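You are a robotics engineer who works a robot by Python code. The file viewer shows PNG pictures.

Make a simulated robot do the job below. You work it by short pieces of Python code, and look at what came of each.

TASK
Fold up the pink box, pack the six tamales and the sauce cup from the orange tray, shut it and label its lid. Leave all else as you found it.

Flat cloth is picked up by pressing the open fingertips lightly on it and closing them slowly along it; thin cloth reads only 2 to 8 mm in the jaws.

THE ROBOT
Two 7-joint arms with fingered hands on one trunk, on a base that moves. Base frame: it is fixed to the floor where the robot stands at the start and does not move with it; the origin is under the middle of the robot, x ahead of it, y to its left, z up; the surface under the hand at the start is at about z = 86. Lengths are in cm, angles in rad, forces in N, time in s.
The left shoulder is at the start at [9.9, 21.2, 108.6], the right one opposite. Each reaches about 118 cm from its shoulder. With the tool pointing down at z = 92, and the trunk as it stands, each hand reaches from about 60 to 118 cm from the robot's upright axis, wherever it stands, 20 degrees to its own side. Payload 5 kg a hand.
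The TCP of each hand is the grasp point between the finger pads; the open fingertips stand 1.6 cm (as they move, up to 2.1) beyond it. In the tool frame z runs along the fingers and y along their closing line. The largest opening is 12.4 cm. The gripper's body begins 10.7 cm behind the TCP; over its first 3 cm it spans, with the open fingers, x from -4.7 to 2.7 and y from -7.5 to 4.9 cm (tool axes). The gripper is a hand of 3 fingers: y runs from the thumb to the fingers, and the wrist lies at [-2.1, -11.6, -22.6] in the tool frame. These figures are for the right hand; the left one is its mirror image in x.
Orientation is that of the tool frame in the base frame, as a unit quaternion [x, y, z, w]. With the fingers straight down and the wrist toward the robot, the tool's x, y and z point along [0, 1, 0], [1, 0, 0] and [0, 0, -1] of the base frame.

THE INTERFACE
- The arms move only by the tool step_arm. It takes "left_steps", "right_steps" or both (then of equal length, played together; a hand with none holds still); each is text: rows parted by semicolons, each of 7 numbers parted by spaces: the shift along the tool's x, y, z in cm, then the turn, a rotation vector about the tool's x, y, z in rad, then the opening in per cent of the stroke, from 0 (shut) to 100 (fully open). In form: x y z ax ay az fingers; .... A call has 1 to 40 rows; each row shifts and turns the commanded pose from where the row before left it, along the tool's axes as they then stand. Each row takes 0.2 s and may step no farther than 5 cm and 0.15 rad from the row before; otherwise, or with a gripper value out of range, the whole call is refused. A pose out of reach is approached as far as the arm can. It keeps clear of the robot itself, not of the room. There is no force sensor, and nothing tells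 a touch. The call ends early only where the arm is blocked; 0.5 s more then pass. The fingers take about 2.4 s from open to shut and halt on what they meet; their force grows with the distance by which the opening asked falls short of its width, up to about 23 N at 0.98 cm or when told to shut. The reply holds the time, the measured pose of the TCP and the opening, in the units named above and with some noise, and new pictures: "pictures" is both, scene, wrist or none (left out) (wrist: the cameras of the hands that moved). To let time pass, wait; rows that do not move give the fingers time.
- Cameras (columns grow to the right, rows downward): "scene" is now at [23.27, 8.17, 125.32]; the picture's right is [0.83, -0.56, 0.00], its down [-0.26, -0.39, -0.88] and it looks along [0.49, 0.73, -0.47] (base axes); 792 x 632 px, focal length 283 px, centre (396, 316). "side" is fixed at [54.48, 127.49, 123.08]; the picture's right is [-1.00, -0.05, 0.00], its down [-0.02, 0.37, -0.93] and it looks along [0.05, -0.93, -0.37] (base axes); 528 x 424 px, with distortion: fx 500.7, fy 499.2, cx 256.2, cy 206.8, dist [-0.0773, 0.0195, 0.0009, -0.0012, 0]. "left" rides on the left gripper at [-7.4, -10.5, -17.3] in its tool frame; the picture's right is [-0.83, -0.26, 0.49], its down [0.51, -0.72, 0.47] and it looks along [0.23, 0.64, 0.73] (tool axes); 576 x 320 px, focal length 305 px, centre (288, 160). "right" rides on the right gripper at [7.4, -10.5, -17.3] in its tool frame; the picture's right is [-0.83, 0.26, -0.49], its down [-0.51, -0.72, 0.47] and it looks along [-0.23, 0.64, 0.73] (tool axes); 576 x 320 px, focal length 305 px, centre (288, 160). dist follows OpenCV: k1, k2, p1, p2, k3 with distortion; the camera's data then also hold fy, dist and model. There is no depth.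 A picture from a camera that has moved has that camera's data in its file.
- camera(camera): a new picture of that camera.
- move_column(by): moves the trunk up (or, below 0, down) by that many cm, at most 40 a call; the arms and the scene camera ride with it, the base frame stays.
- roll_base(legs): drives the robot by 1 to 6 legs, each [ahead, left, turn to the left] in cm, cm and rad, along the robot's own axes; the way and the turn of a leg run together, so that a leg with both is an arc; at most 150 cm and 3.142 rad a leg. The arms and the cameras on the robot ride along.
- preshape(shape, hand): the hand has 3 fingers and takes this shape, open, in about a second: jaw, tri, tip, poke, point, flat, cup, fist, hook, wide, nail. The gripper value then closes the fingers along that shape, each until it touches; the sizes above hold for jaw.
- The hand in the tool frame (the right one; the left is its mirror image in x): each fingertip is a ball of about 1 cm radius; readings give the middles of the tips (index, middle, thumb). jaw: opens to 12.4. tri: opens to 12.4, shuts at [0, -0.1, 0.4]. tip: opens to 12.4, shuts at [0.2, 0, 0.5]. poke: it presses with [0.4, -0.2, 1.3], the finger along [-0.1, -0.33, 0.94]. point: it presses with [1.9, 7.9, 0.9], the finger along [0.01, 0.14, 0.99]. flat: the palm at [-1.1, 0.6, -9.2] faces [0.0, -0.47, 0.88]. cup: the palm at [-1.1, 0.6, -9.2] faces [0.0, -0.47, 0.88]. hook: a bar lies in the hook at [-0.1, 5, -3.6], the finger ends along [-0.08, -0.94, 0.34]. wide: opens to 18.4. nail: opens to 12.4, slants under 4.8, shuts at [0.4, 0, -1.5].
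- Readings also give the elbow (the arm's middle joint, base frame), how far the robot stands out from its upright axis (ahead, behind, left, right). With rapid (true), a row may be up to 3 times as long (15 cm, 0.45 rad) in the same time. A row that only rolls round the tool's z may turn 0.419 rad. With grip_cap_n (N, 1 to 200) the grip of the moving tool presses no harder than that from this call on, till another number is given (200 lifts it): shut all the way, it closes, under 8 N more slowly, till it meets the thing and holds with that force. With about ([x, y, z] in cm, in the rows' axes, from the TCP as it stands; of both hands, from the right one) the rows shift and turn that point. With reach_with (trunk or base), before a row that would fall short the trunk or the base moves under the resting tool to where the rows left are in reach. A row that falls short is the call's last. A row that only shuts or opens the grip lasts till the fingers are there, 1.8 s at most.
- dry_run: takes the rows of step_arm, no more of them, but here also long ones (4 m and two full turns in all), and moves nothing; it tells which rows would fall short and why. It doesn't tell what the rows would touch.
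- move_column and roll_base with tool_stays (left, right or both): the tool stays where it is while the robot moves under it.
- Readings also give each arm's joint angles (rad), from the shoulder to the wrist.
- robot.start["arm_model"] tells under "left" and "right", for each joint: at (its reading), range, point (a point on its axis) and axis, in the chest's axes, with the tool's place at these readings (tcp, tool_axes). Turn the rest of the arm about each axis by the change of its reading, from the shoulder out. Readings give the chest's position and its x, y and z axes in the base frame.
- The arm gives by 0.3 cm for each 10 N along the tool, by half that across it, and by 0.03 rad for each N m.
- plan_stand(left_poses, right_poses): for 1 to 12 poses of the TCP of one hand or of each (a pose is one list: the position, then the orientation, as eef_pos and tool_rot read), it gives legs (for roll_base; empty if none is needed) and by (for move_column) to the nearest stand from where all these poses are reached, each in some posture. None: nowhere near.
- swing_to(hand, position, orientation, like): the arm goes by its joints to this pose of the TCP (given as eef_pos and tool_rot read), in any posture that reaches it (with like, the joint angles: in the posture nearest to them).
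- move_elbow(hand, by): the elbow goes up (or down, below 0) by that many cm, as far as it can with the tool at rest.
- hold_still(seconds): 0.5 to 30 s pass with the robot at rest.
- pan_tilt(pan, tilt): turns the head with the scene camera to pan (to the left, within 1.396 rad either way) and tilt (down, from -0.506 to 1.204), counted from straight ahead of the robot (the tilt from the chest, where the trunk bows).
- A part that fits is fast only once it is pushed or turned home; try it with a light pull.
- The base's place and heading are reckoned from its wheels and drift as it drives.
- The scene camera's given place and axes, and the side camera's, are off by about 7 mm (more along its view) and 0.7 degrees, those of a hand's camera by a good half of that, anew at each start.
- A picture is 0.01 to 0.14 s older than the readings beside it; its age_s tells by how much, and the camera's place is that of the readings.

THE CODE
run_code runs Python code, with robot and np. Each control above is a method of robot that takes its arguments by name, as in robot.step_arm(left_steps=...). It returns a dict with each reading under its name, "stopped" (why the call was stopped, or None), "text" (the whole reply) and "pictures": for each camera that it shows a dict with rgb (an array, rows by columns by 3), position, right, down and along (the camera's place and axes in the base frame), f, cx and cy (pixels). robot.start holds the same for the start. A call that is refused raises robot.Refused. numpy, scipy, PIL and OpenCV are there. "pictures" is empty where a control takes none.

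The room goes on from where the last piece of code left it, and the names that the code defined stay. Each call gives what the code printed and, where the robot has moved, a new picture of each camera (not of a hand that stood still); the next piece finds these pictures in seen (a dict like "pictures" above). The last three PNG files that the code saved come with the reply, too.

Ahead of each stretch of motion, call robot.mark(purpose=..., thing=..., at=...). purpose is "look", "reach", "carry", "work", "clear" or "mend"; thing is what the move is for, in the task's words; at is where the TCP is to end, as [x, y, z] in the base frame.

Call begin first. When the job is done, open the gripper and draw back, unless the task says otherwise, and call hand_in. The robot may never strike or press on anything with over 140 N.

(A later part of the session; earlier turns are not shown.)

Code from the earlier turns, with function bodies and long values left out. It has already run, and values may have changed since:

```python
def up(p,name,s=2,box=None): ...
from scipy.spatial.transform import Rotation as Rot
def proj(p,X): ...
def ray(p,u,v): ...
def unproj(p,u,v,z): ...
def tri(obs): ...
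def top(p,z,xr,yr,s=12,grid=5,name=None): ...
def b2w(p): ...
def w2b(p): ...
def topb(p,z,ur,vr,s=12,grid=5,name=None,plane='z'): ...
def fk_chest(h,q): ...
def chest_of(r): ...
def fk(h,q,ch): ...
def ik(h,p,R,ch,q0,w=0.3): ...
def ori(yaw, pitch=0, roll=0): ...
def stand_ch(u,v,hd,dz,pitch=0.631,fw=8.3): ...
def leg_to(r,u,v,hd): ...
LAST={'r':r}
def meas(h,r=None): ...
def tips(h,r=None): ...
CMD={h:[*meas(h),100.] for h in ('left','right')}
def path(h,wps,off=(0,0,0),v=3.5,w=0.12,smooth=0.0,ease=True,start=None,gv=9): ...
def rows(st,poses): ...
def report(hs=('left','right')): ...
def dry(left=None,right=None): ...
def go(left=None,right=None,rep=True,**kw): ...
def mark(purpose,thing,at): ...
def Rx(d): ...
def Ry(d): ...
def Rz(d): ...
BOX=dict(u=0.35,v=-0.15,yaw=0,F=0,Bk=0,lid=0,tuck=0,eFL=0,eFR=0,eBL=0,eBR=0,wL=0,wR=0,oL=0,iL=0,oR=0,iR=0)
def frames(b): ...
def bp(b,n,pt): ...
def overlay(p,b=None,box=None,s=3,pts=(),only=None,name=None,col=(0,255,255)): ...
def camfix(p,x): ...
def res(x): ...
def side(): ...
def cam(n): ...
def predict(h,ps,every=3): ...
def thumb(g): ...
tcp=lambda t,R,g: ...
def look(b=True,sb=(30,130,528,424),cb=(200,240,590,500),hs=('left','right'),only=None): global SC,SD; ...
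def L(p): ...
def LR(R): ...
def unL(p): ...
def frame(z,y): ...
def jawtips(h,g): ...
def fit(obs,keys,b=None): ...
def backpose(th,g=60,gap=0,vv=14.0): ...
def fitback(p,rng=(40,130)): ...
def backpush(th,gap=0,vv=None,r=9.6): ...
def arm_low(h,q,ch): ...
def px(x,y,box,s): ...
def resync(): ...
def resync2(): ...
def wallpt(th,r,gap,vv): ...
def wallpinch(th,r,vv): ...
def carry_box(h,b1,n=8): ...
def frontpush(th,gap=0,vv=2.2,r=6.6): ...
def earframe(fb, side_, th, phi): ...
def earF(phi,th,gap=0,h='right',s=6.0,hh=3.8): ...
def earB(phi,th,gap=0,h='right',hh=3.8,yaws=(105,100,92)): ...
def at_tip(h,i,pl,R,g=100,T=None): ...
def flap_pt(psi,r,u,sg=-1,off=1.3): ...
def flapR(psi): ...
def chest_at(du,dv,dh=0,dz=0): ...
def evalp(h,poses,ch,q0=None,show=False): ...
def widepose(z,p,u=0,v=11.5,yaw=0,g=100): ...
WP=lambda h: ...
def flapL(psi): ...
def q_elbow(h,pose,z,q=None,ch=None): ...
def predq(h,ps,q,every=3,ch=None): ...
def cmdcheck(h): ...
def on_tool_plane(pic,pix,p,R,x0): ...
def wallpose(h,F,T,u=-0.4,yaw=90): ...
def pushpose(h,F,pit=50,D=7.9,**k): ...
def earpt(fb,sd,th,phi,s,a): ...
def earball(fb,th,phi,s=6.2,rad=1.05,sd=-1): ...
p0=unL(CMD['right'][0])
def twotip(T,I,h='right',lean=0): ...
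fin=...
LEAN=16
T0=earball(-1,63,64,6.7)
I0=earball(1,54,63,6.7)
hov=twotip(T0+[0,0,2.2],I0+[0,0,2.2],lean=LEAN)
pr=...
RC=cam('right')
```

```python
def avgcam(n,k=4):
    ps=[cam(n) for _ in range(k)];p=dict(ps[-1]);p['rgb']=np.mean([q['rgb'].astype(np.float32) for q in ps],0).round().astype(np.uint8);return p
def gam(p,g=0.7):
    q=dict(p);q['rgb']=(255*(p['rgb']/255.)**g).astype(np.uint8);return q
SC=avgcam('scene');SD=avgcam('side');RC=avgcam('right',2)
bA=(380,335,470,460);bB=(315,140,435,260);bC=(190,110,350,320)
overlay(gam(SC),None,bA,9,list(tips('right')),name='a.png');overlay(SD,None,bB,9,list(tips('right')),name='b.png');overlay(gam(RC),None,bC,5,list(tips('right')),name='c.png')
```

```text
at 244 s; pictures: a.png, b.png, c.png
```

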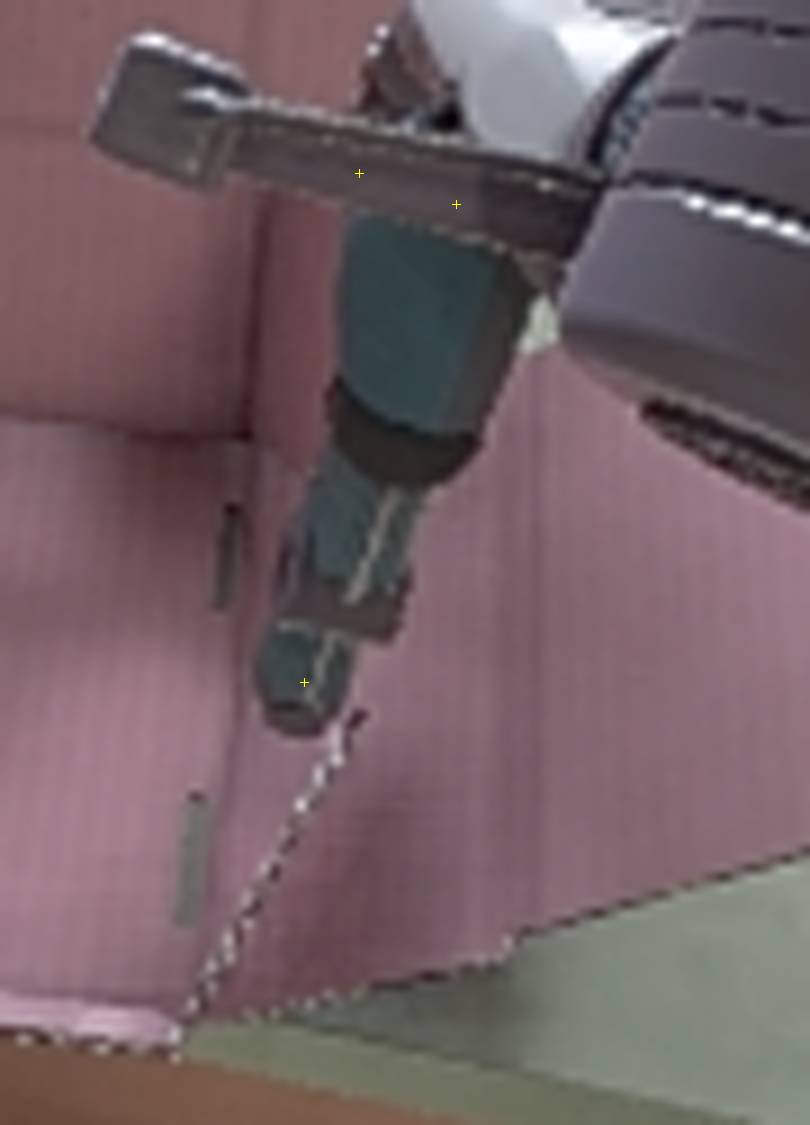

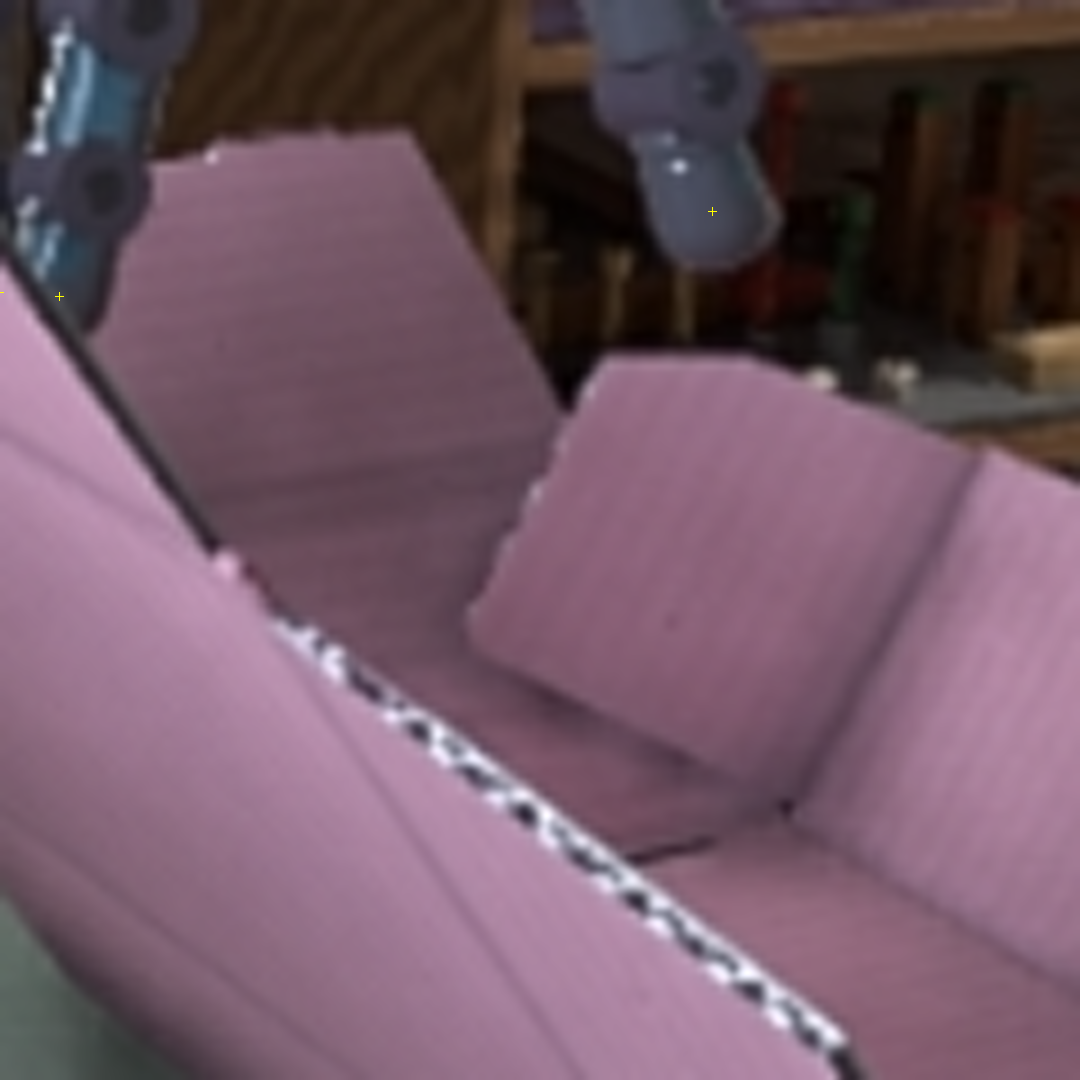

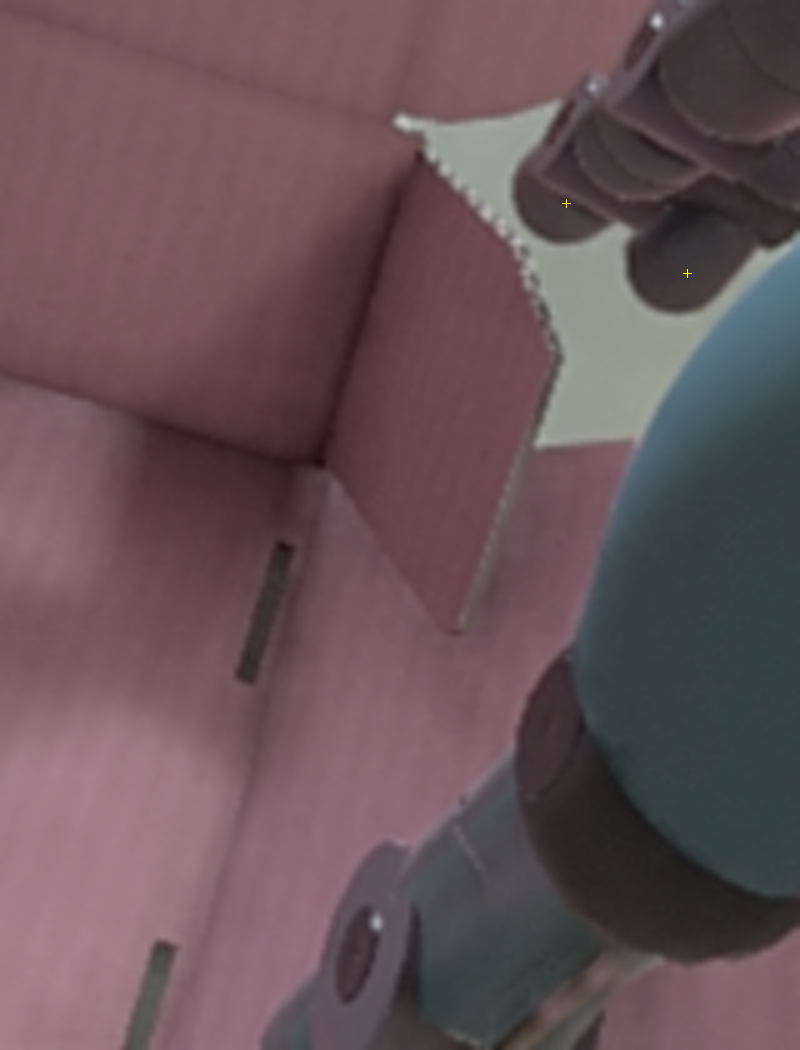

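```python
cb=(200,235,520,480);sb=(210,80,528,424)
rc=lambda x,y:np.array(px(x,y,bC,5))+[1.5,1.9]
obs=[(SC,('floor',(8.1,-13.45)),px(247,437,bA,9)),(SC,('F',(-8.3,-13.45)),px(178,1045,bA,9)),(SC,('eFR',(-0.25,-7.7)),px(360,715,bA,9)),(SC,('eFR',(-6.6,-7.7)),px(337,745,bA,9)),
 (SD,('eFR',(-8,0)),px(985,450,bB,9)),(SD,('eFR',(-7.6,-5.3)),px(750,357,bB,9)),(SD,('eFR',(-6.6,-7.7)),px(603,356,bB,9)),(SD,('eFR',(-0.25,-7.7)),px(465,640,bB,9)),(SD,('floor',(-8.1,-13.45)),px(790,812,bB,9)),
 (RC,('eBR',(8,0)),rc(420,140)),(RC,('eBR',(7.6,-5.3)),rc(517,245)),(RC,('eBR',(6.6,-7.7)),rc(558,355)),(RC,('eBR',(0.25,-7.7)),rc(460,632)),(RC,('floor',(8.1,-13.45)),rc(322,464)),
 (SC,('F',(-8.3,13.45)),px(232,795,cb,4)),(SC,('lid',(16,-12.55)),px(846,210,cb,4)),(SC,('lid',(16,12.55)),px(457,178,cb,4)),(SD,('floor',(8.2,13.75)),px(686,788,sb,3)),(SD,('wR',(12.5,-7.5)),px(82,203,sb,3))]
b=fit(obs,['u','v','yaw','F','Bk','eFR','eBR']);bb=dict(BOX,**b)
for p,m,q in obs: print(m,(proj(p,b2w(bp(bb,*m)))-q).round(1))
X,e=tri([(SC,*px(337,745,bA,9)),(SD,*px(603,356,bB,9))]);print('front corner2',w2b(X),e,bp(bb,'eFR',(-6.6,-7.7)))
X,e=tri([(SC,*px(360,715,bA,9)),(SD,*px(465,640,bB,9))]);print('front low',w2b(X),e,bp(bb,'eFR',(-0.25,-7.7)))
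X,e=tri([(SC,*px(302,690,bA,9)),(SD,*px(712,212,bB,9))]);print('thumb',w2b(X),e,tips('right')[2])
```

```text
{'u': -9.5, 'v': 16.8, 'yaw': 7.1, 'F': 60.9, 'Bk': 54.1, 'eFR': 64.6, 'eBR': 63.0} res 3.5
('floor', (8.1, -13.45)) [0.3 0.8]
('F', (-8.3, -13.45)) [-1.3  1.5]
('eFR', (-0.25, -7.7)) [-0.9  0.9]
('eFR', (-6.6, -7.7)) [ 2.2 -3.5]
('eFR', (-8, 0)) [0.1 1.7]
('eFR', (-7.6, -5.3)) [-1.1  0.6]
('eFR', (-6.6, -7.7)) [ 0.6 -0.2]
('eFR', (-0.25, -7.7)) [-1.3  0.5]
('floor', (-8.1, -13.45)) [-0.6  1.6]
('eBR', (8, 0)) [-1.1  0. ]
('eBR', (7.6, -5.3)) [0.3 0. ]
('eBR', (6.6, -7.7)) [ 0.7 -1.9]
('eBR', (0.25, -7.7)) [-0.7  3.3]
('floor', (8.1, -13.45)) [-1.8  0.8]
('F', (-8.3, 13.45)) [-1.2  1.3]
('lid', (16, -12.55)) [-0.2 -0.7]
('lid', (16, 12.55)) [-1.7  0.5]
('floor', (8.2, 13.75)) [-2.6 -1.7]
('wR', (12.5, -7.5)) [-1.6 -0.7]
front corner2 [-13.02  -0.38   9.05] [0.40824544737158014, 0.4082454473715824] [-12.73  -0.45   9.3 ]
front low [-9.72 -0.1   3.94] [0.20732172137716973, 0.20732172137717977] [-9.67 -0.07  3.75]
thumb [-14.2    0.52  12.27] [0.07051219428196485, 0.07051219428194054] [-14.12   0.55  12.33]
at 244 s; pictures: none, as the robot has not moved
```

```python
b=fit([o for i,o in enumerate(obs) if i!=3],['u','v','yaw','F','Bk','eFR','eBR']);BOX.update(b);B0=dict(BOX)
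def earpress(t,dz=-0.3,s=6.7):
    f=B0['F']+(90-B0['F'])*t;k=B0['Bk']+(90-B0['Bk'])*t;a=B0['eFR']+(90-B0['eFR'])*min(t,1);c=B0['eBR']+(90-B0['eBR'])*min(t,1)
    return twotip(earball(-1,f,a,s)+[0,0,dz],earball(1,k,c,s)+[0,0,dz],lean=LEAN)
for t in (0,0.25,0.5,0.75,1): p,R,g=earpress(t);print(t,unL(p).round(2),round(g,1),unL(p+jawtips('right',g)@R.T).round(2).tolist())
pa=path('right',[earpress(0,1.2),earpress(0,0.0)],v=0.9,ease=False)
pb=path('right',[earpress(0.03,-0.25)]+[earpress(t) for t in (0.15,0.3,0.45)],v=0.6,gv=5,ease=False,start=pa[-1])
print(len(pa),len(pb))
mark('work','pink box: press the right ears down to stand the long walls up',earpress(1)[0])
go(right=pa+pb)
print(unL(tips('right')))
t=0.45;BOX.update(F=B0['F']+(90-B0['F'])*t,Bk=B0['Bk']+(90-B0['Bk'])*t,eFR=75,eBR=75)
look(cb=(200,235,520,480),sb=(210,60,528,404))
RC=cam('right');overlay(gam(RC),BOX,(100,40,450,320),3,list(tips('right')),name='c.png')
```

```text
{'u': -9.5, 'v': 16.8, 'yaw': 7.2, 'F': 61.4, 'Bk': 54.2, 'eFR': 65.2, 'eBR': 63.2} res 3.3
0 [  0.7  -17.07  10.31] 97.4 [[7.74, -16.66, 10.04], [7.57, -18.93, 9.38], [-6.37, -16.43, 9.95]]
0.25 [  0.5  -16.33  10.19] 69.8 [[5.86, -15.89, 9.99], [5.66, -18.16, 9.33], [-4.86, -15.72, 9.75]]
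0.5 [  0.3  -15.56   9.76] 43.8 [[4.08, -15.1, 9.57], [3.81, -17.36, 8.91], [-3.45, -14.98, 9.3]]
0.75 [  0.09 -14.77   9.06] 20.2 [[2.47, -14.28, 8.84], [2.05, -16.51, 8.17], [-2.19, -14.22, 8.65]]
1 [ -0.12 -13.96   8.15] 0.0 [[1.13, -13.45, 7.84], [0.27, -15.56, 7.19], [-1.13, -13.45, 7.84]]
3 10
right tcp [-7.4   1.29  9.81] err [-0.19  0.03 -0.06] rot err [ 0.11 -0.11 -0.22] w 5.03 elbow [-24. -49.  16.] q [ 1.25  0.55 -1.16  2.3   0.45 -1.62  1.48]
   tips [[-3.97, 2.17, 9.61], [-3.61, 0.01, 8.89], [-10.51, 1.35, 9.51]]
[[  3.66 -15.22   9.61]
 [  3.76 -17.41   8.89]
 [ -2.92 -15.21   9.51]]
at 248 s; pictures: scene, right, side, a.png, b.png, c.png
```

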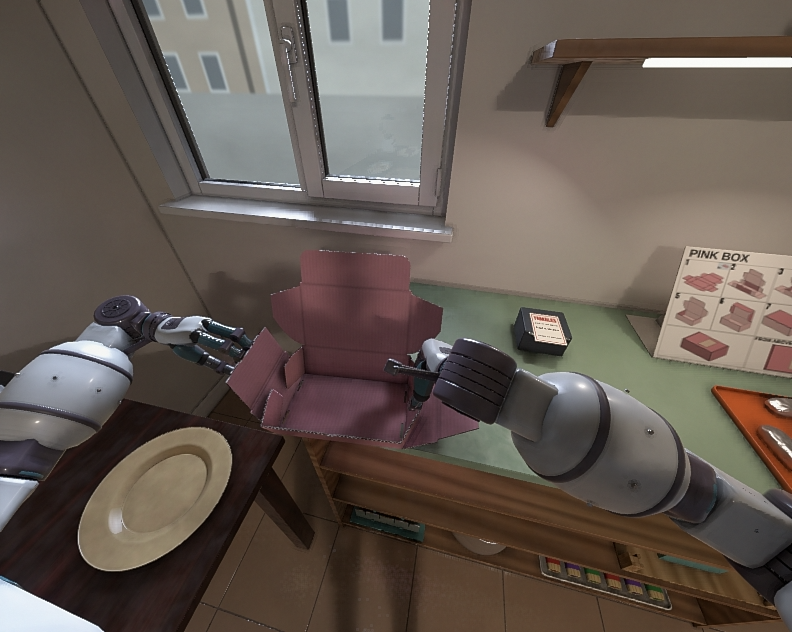

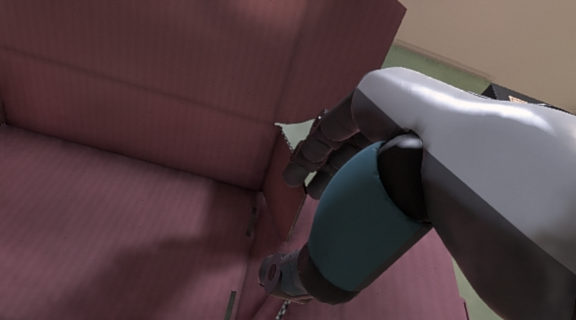

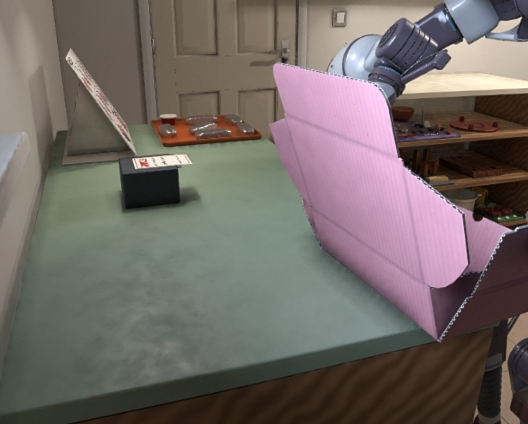

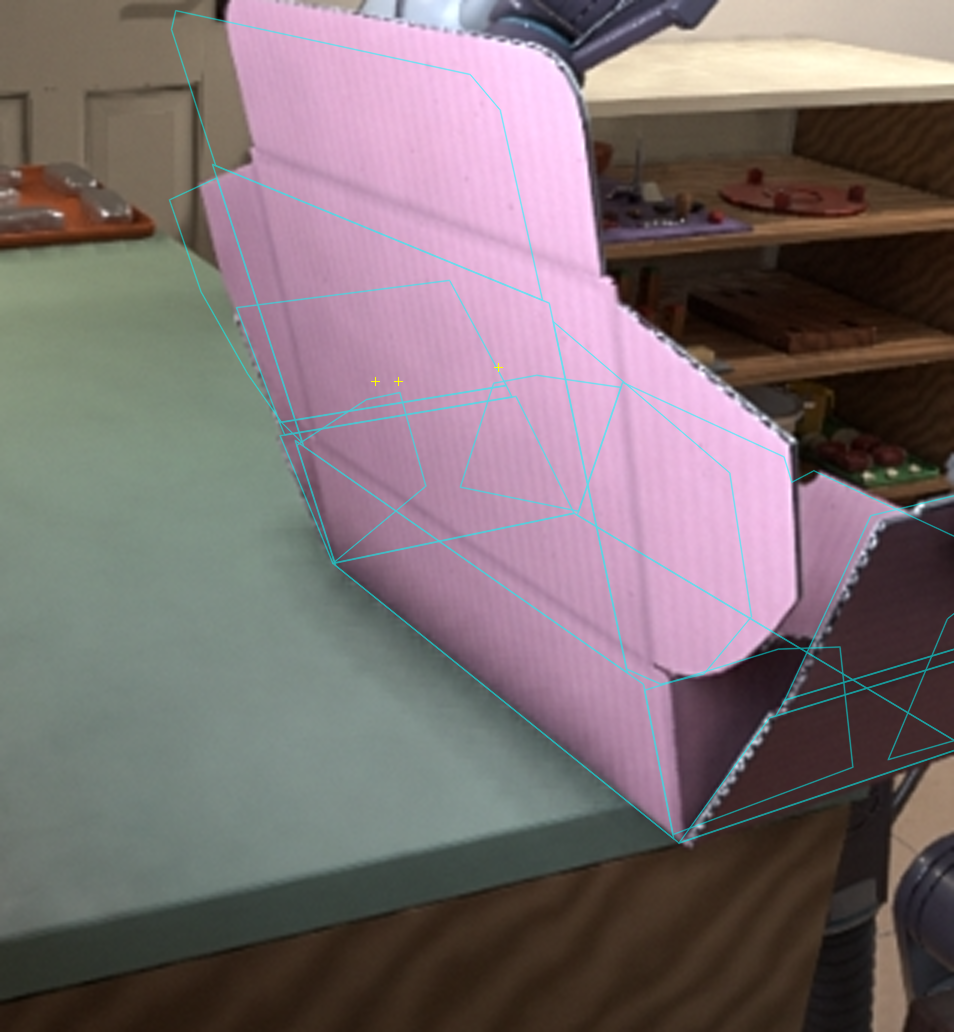

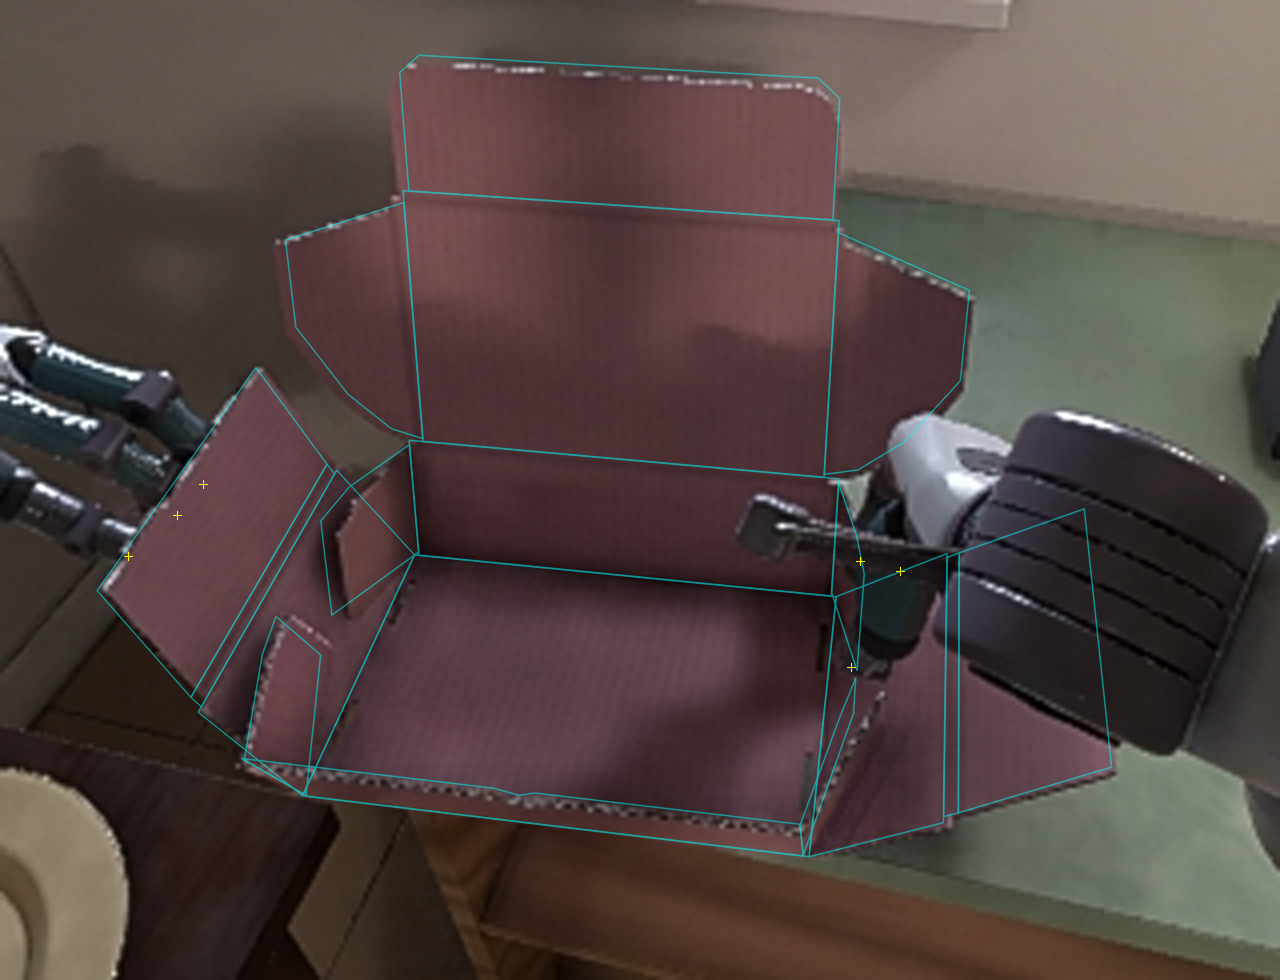

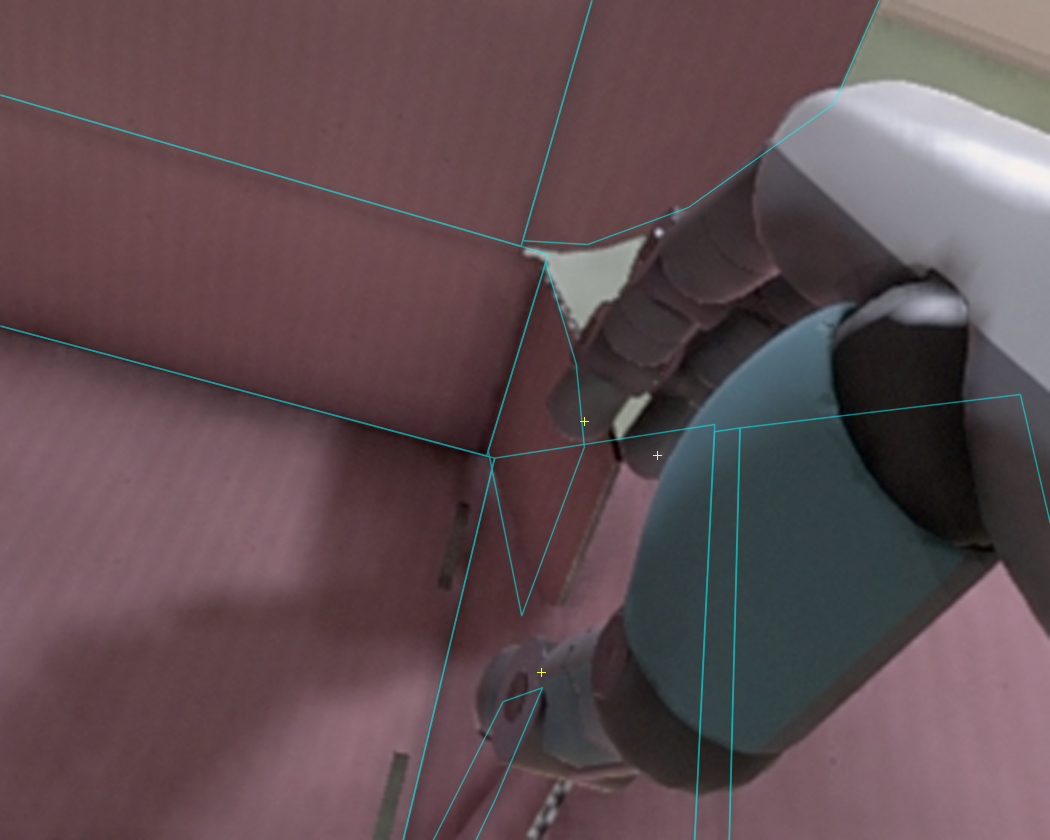

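```python
print(CMD['right'][2],LAST['r']['right_fingertips'])
r=robot.step_arm(right_steps="0 0 0 0 0 0 %.2f"%CMD['right'][2]);LAST['r']=r;report(('right',));print(r['right_fingertips']);print(unL(tips('right')))
SC=avgcam('scene');SD=avgcam('side');RC=avgcam('right',2)
bA=(380,335,480,460);bC=(200,110,360,320)
overlay(gam(SC),None,bA,9,list(tips('right')),name='a.png');overlay(gam(RC,0.6),None,bC,6,list(tips('right')),name='c.png')
```

```text
48.87722395546976 [[0.75, 3.43, 0.5], [-1.53, 3.77, 0.59], [0.01, -3.11, 0.25]]
right tcp [-7.38  1.3   9.83] err [-0.17  0.04 -0.04] rot err [ 0.04 -0.02 -0.21] w 5.88 elbow [-24. -49.  16.] q [ 1.25  0.54 -1.16  2.3   0.45 -1.62  1.48]
   tips [[-3.56, 2.24, 9.68], [-3.35, -0.06, 9.02], [-11.51, 1.45, 9.48]]
[[0.82, 3.82, 0.47], [-1.58, 4.0, 0.46], [0.09, -4.14, 0.31]]
[[  4.08 -15.2    9.68]
 [  4.   -17.51   9.02]
 [ -3.91 -14.99   9.48]]
at 248 s; pictures: scene, side, a.png, c.png
```

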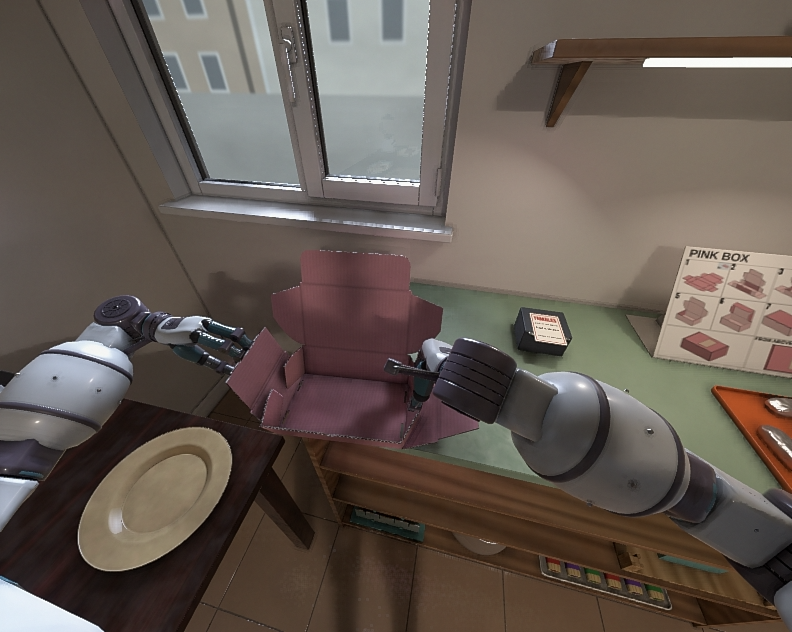

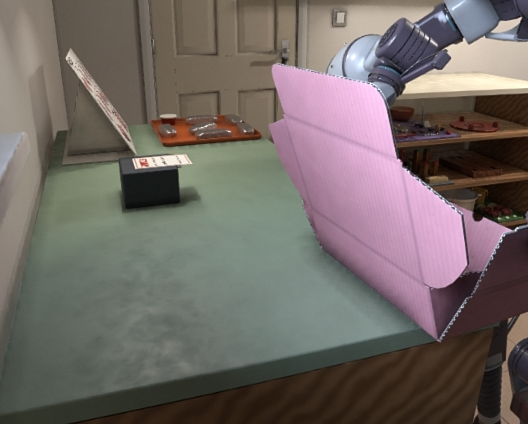

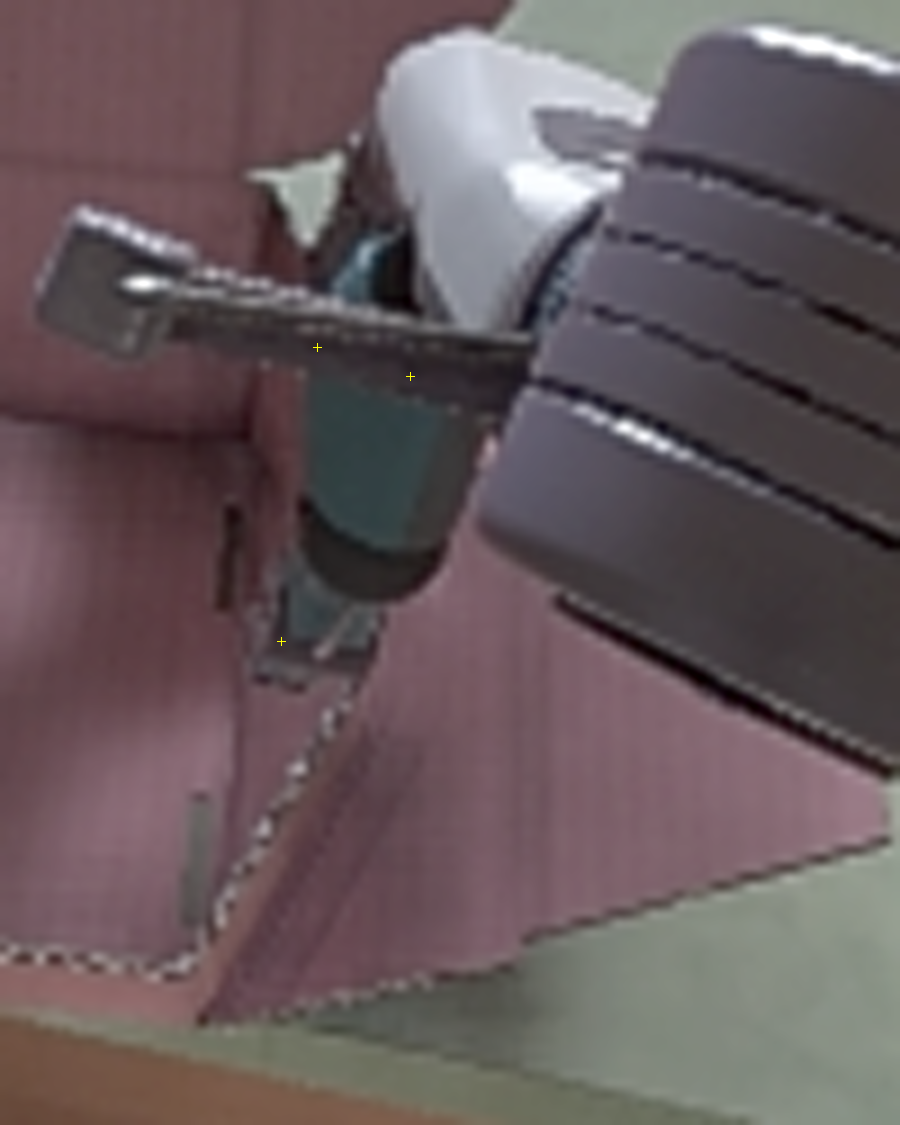

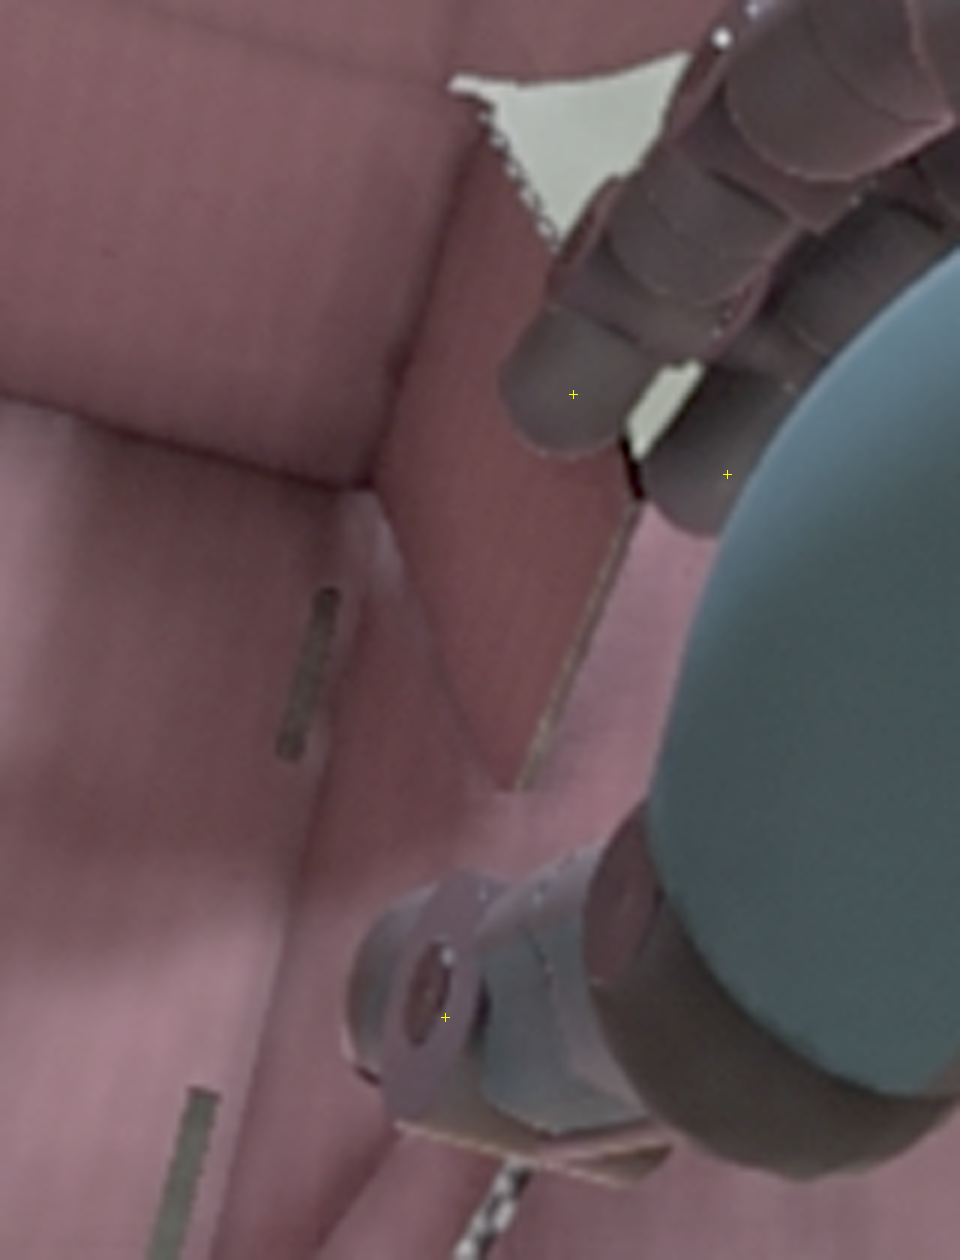

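```python
def barpose(thF,thB,phF,phB,dz=0,lean=70,s=5.2,back=1.1,h='right'):
    sd=-1 if h=='right' else 1;a=np.radians(lean);zt=np.array([0,-sd*np.sin(a),-np.cos(a)]);P=[]
    for fb,th,ph,rad in ((-1,thF,phF,1.02),(1,thB,phB,0.93)):
        o,A,d,m=earframe(fb,sd,th,ph);c=o+A*np.interp(s,[0,5.3,7.7],[8,7.6,6.6])+d*s
        e=d*np.cos(np.radians(8))-A*np.sin(np.radians(8));n=np.cross(e,zt);n*=np.sign(n[2])/np.linalg.norm(n)
        P.append(c+rad*n+[0,0,dz])
    T,M=P;d=M-T;D=np.linalg.norm(d);g=np.clip((np.sqrt(max(D*D-1.56**2,4.41))-2.1)/12.3*100,0,100)
    J=jawtips(h,g)-[0,0,back];e=J[1]-J[2]
    R=Rot.align_vectors([d/D,zt],[e/np.linalg.norm(e),[0,0,1]],weights=[1e4,1])[0].as_matrix()
    return L((T+M)/2-R@(J[1]+J[2])/2),LR(R),g
hov=barpose(70,69,66,66,dz=1.5)
p1=CMD['right']
pr=path('right',[(p1[0]+[0,0,2.2],None,58),hov],v=2,w=0.14,smooth=0.5)
pf=path('right',[barpose(70,69,66,66)]+[barpose(t,t,66,66) for t in (76,82,87,91)],v=0.8,start=pr[-1])
for p,R,g in pr[::2]+pf[::3]+pf[-1:]: print(round(g),unL(p+jawtips('right',g)@R.T).round(1).tolist())
predict('right',pr+pf,3);dry(right=pr+pf)
```

```text
52 [[4.6, -15.3, 10.3], [4.3, -17.5, 9.7], [-3.9, -15.1, 10.1]]
62 [[5.2, -15.0, 12.0], [5.0, -17.2, 11.1], [-4.6, -14.9, 11.6]]
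70 [[5.6, -14.4, 12.3], [5.5, -16.3, 10.8], [-5.2, -14.7, 11.5]]
79 [[5.9, -13.9, 12.7], [6.1, -15.3, 10.8], [-5.8, -14.4, 11.3]]
86 [[6.2, -13.5, 13.1], [6.5, -14.4, 10.9], [-6.3, -14.2, 11.1]]
87 [[6.3, -13.4, 12.9], [6.5, -14.2, 10.7], [-6.4, -14.2, 10.8]]
79 [[5.7, -13.4, 11.5], [6.0, -14.2, 9.3], [-5.9, -14.2, 9.4]]
55 [[4.1, -13.4, 11.1], [4.5, -14.2, 8.9], [-4.5, -14.2, 9.0]]
33 [[2.7, -13.4, 10.4], [3.2, -14.2, 8.2], [-3.2, -14.2, 8.3]]
30 [[2.5, -13.4, 10.3], [3.1, -14.2, 8.1], [-3.0, -14.2, 8.2]]
0 [-7.2  1.3 10.5] [ 1.26  0.54 -1.14  2.31  0.47 -1.63  1.47] e 0.00 m 0.21 bulb,elb,wr [-19. -20.  26.] [-24. -49.  16.] [-19.  -7.  31.]
3 [-7.3  1.6 12. ] [ 1.15  0.65 -1.04  2.34  0.51 -1.32  1.49] e 0.00 m 0.18 bulb,elb,wr [-21. -25.  25.] [-28. -53.  15.] [-19. -13.  30.]
6 [-7.5  2.2 11.9] [ 0.95  0.76 -0.94  2.28  0.58 -0.76  1.48] e 0.00 m 0.23 bulb,elb,wr [-22. -31.  19.] [-36. -58.  13.] [-17. -19.  23.]
9 [-7.7  2.6 11.9] [ 0.88  0.8  -0.96  2.18  0.68 -0.36  1.43] e 0.00 m 0.33 bulb,elb,wr [-23. -33.  14.] [-39. -59.  12.] [-16. -21.  16.]
12 [-7.7  2.6 10.4] [ 0.87  0.8  -0.97  2.16  0.68 -0.34  1.42] e 0.00 m 0.35 bulb,elb,wr [-23. -33.  13.] [-39. -59.  12.] [-16. -21.  15.]
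15 [-7.8  2.6 10. ] [ 0.87  0.8  -0.99  2.15  0.67 -0.3   1.4 ] e 0.00 m 0.36 bulb,elb,wr [-23. -33.  13.] [-39. -59.  12.] [-16. -21.  14.]
18 [-7.8  2.5  9.3] [ 0.88  0.81 -1.02  2.13  0.66 -0.23  1.36] e 0.00 m 0.38 bulb,elb,wr [-23. -34.  12.] [-39. -59.  12.] [-16. -21.  13.]
20 [-7.8  2.5  9. ] [ 0.88  0.81 -1.04  2.12  0.65 -0.19  1.33] e 0.00 m 0.39 bulb,elb,wr [-23. -34.  11.] [-39. -59.  12.] [-16. -21.  12.]
right 21 every row is in reach
right fingertips at the last pose, as now bent (base frame): [[43.8, 50.3, 96.4], [44.8, 49.9, 94.4], [37.5, 46.0, 93.9]]
at 248 s; pictures: scene, side
```

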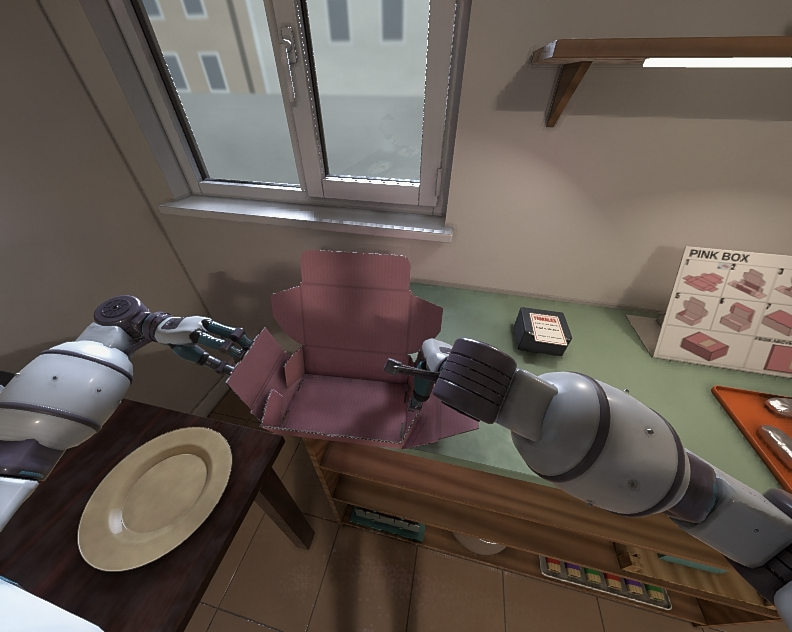

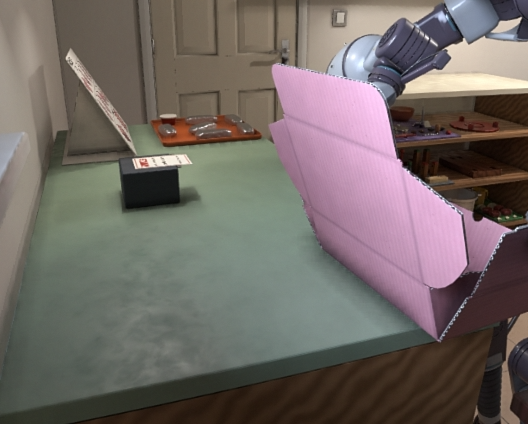

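```python
mark('mend','pink box: lay the fingers across the right ears',hov[0])
go(right=pr)
BOX.update(F=70,Bk=69,eFR=66,eBR=66,oR=33)
SC=avgcam('scene',3);SD=avgcam('side',2);RC=avgcam('right',2)
bA=(360,335,490,460)
overlay(gam(SC),BOX,bA,8,list(tips('right')),name='a.png');overlay(gam(RC,0.6),BOX,(60,0,420,320),3,list(tips('right')),name='c.png');overlay(SD,BOX,(210,50,528,380),3,name='b.png')
```

```text
right tcp [-7.71  2.45 11.74] err [-0.04 -0.12 -0.12] rot err [ 0.1  -0.19  0.05] w 10.8 elbow [-39. -59.  12.] q [ 0.87  0.8  -0.95  2.19  0.68 -0.36  1.43]
   tips [[-1.74, 4.15, 13.05], [-1.31, 3.36, 10.75], [-14.11, 1.79, 10.84]]
at 250 s; pictures: scene, right, side, a.png, c.png, b.png
```

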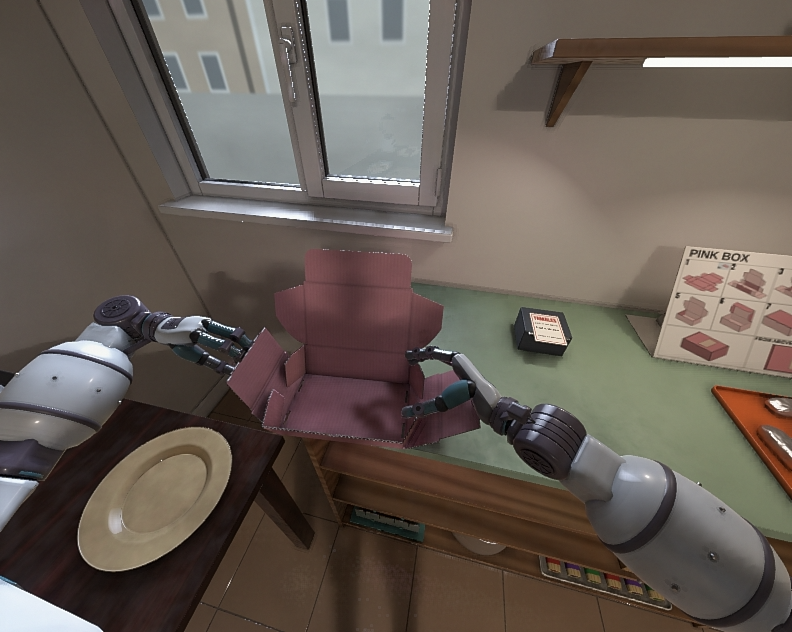

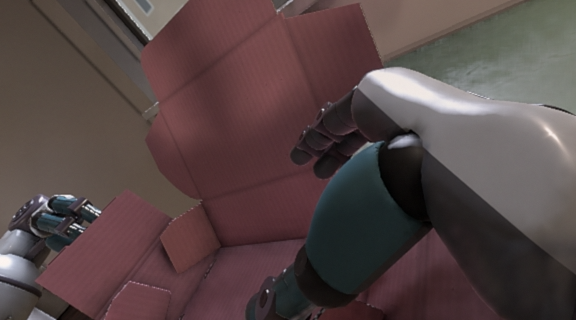

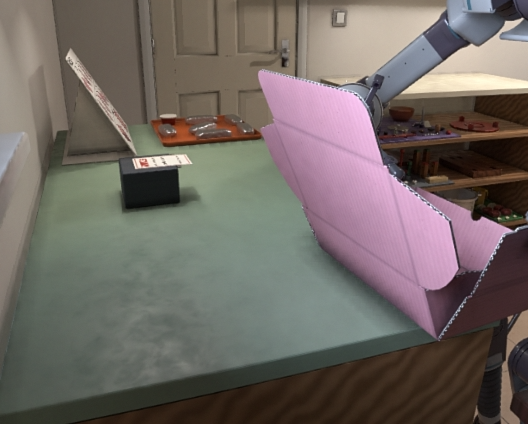

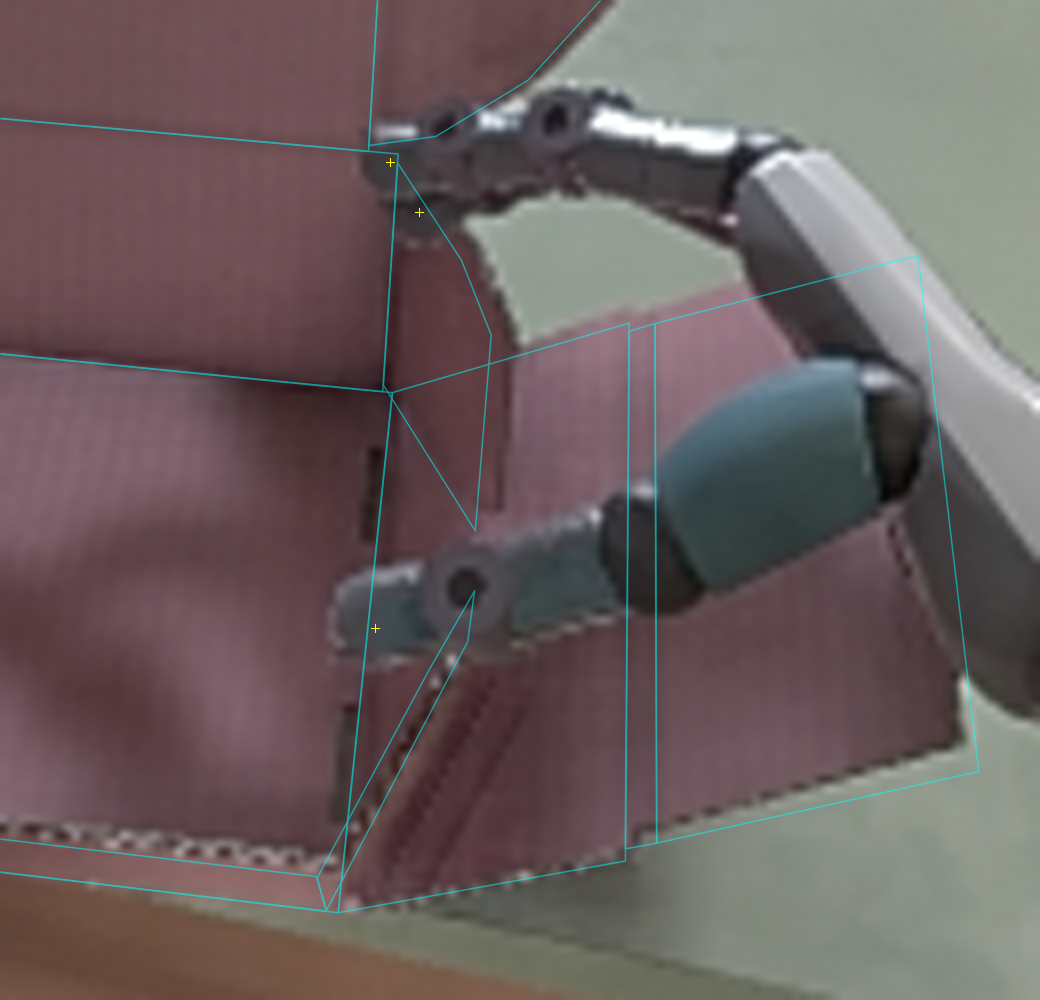

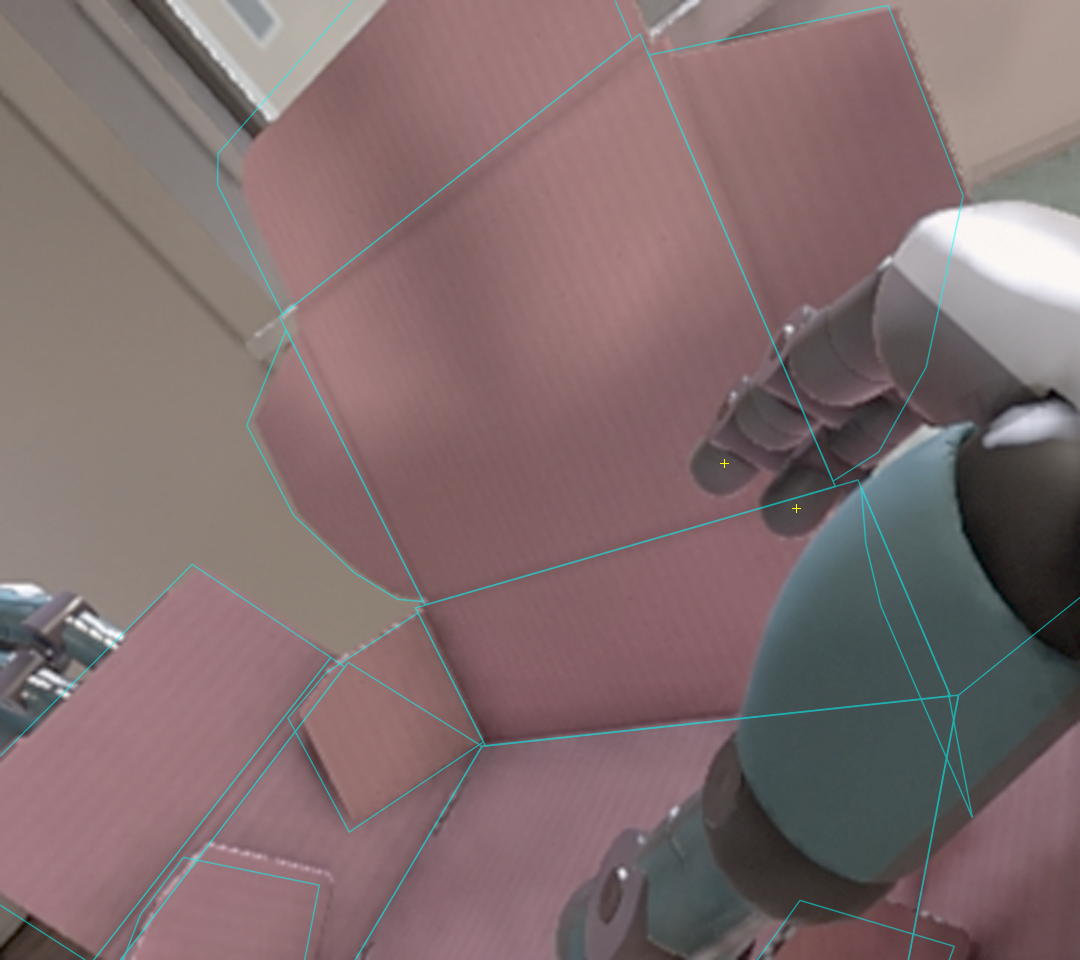

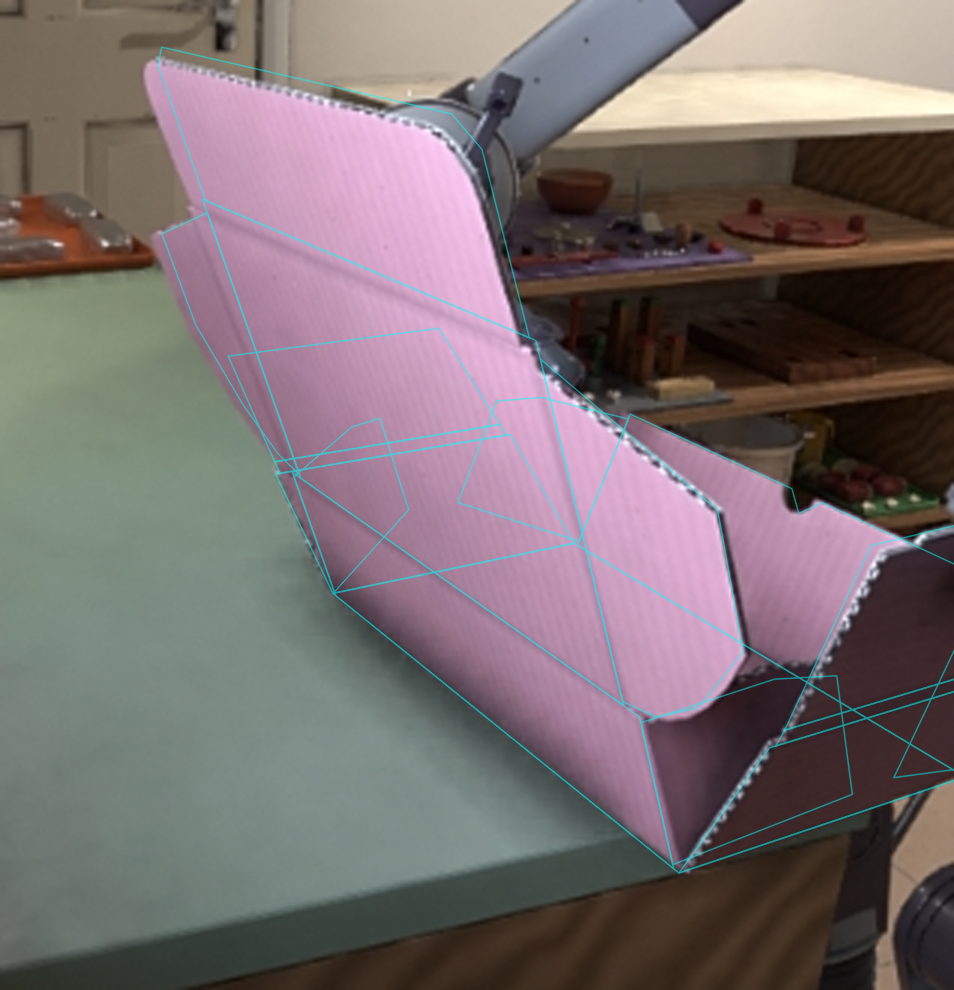

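```python
def bp_(t,dz): return barpose(71+20*t,68+23*t,65,60,dz=dz,lean=70+4*t,s=5.1)
pf=path('right',[bp_(0,0.0)],v=0.8,ease=False)
pf+=path('right',[bp_(t,-0.15) for t in (0.1,0.3,0.55,0.8)]+[bp_(1,-0.3)],v=0.6,gv=4,start=pf[-1])
mark('work','pink box: press the right ears down to stand the long walls up',pf[-1][0])
go(right=pf+[pf[-1]]);print(unL(tips('right')))
BOX.update(F=90,Bk=90,eFR=64,eBR=60,oR=5,eFL=88,eBL=88)
SC=avgcam('scene',3);SD=avgcam('side',2);RC=avgcam('right',2)
overlay(gam(SC),BOX,(200,235,520,480),4,list(tips('right')),name='a.png');overlay(gam(RC,0.6),BOX,(0,0,420,320),3,list(tips('right')),name='c.png');overlay(SD,BOX,(210,30,528,380),3,name='b.png')
```

```text
right tcp [-7.49  2.06  9.25] err [ 0.15 -0.17  0.41] rot err [ 0.09 -0.93 -0.18] w 4.31 elbow [-43. -58.   9.] q [ 0.75  0.76 -0.91  2.12  0.57 -0.18  1.37]
   tips [[-4.7, 2.96, 10.52], [-3.9, 2.67, 8.44], [-10.63, 2.03, 8.38]]
[[  3.04 -14.34  10.52]
 [  3.8  -14.73   8.44]
 [ -2.95 -14.52   8.38]]
at 255 s; pictures: scene, right, side, a.png, c.png, b.png
```

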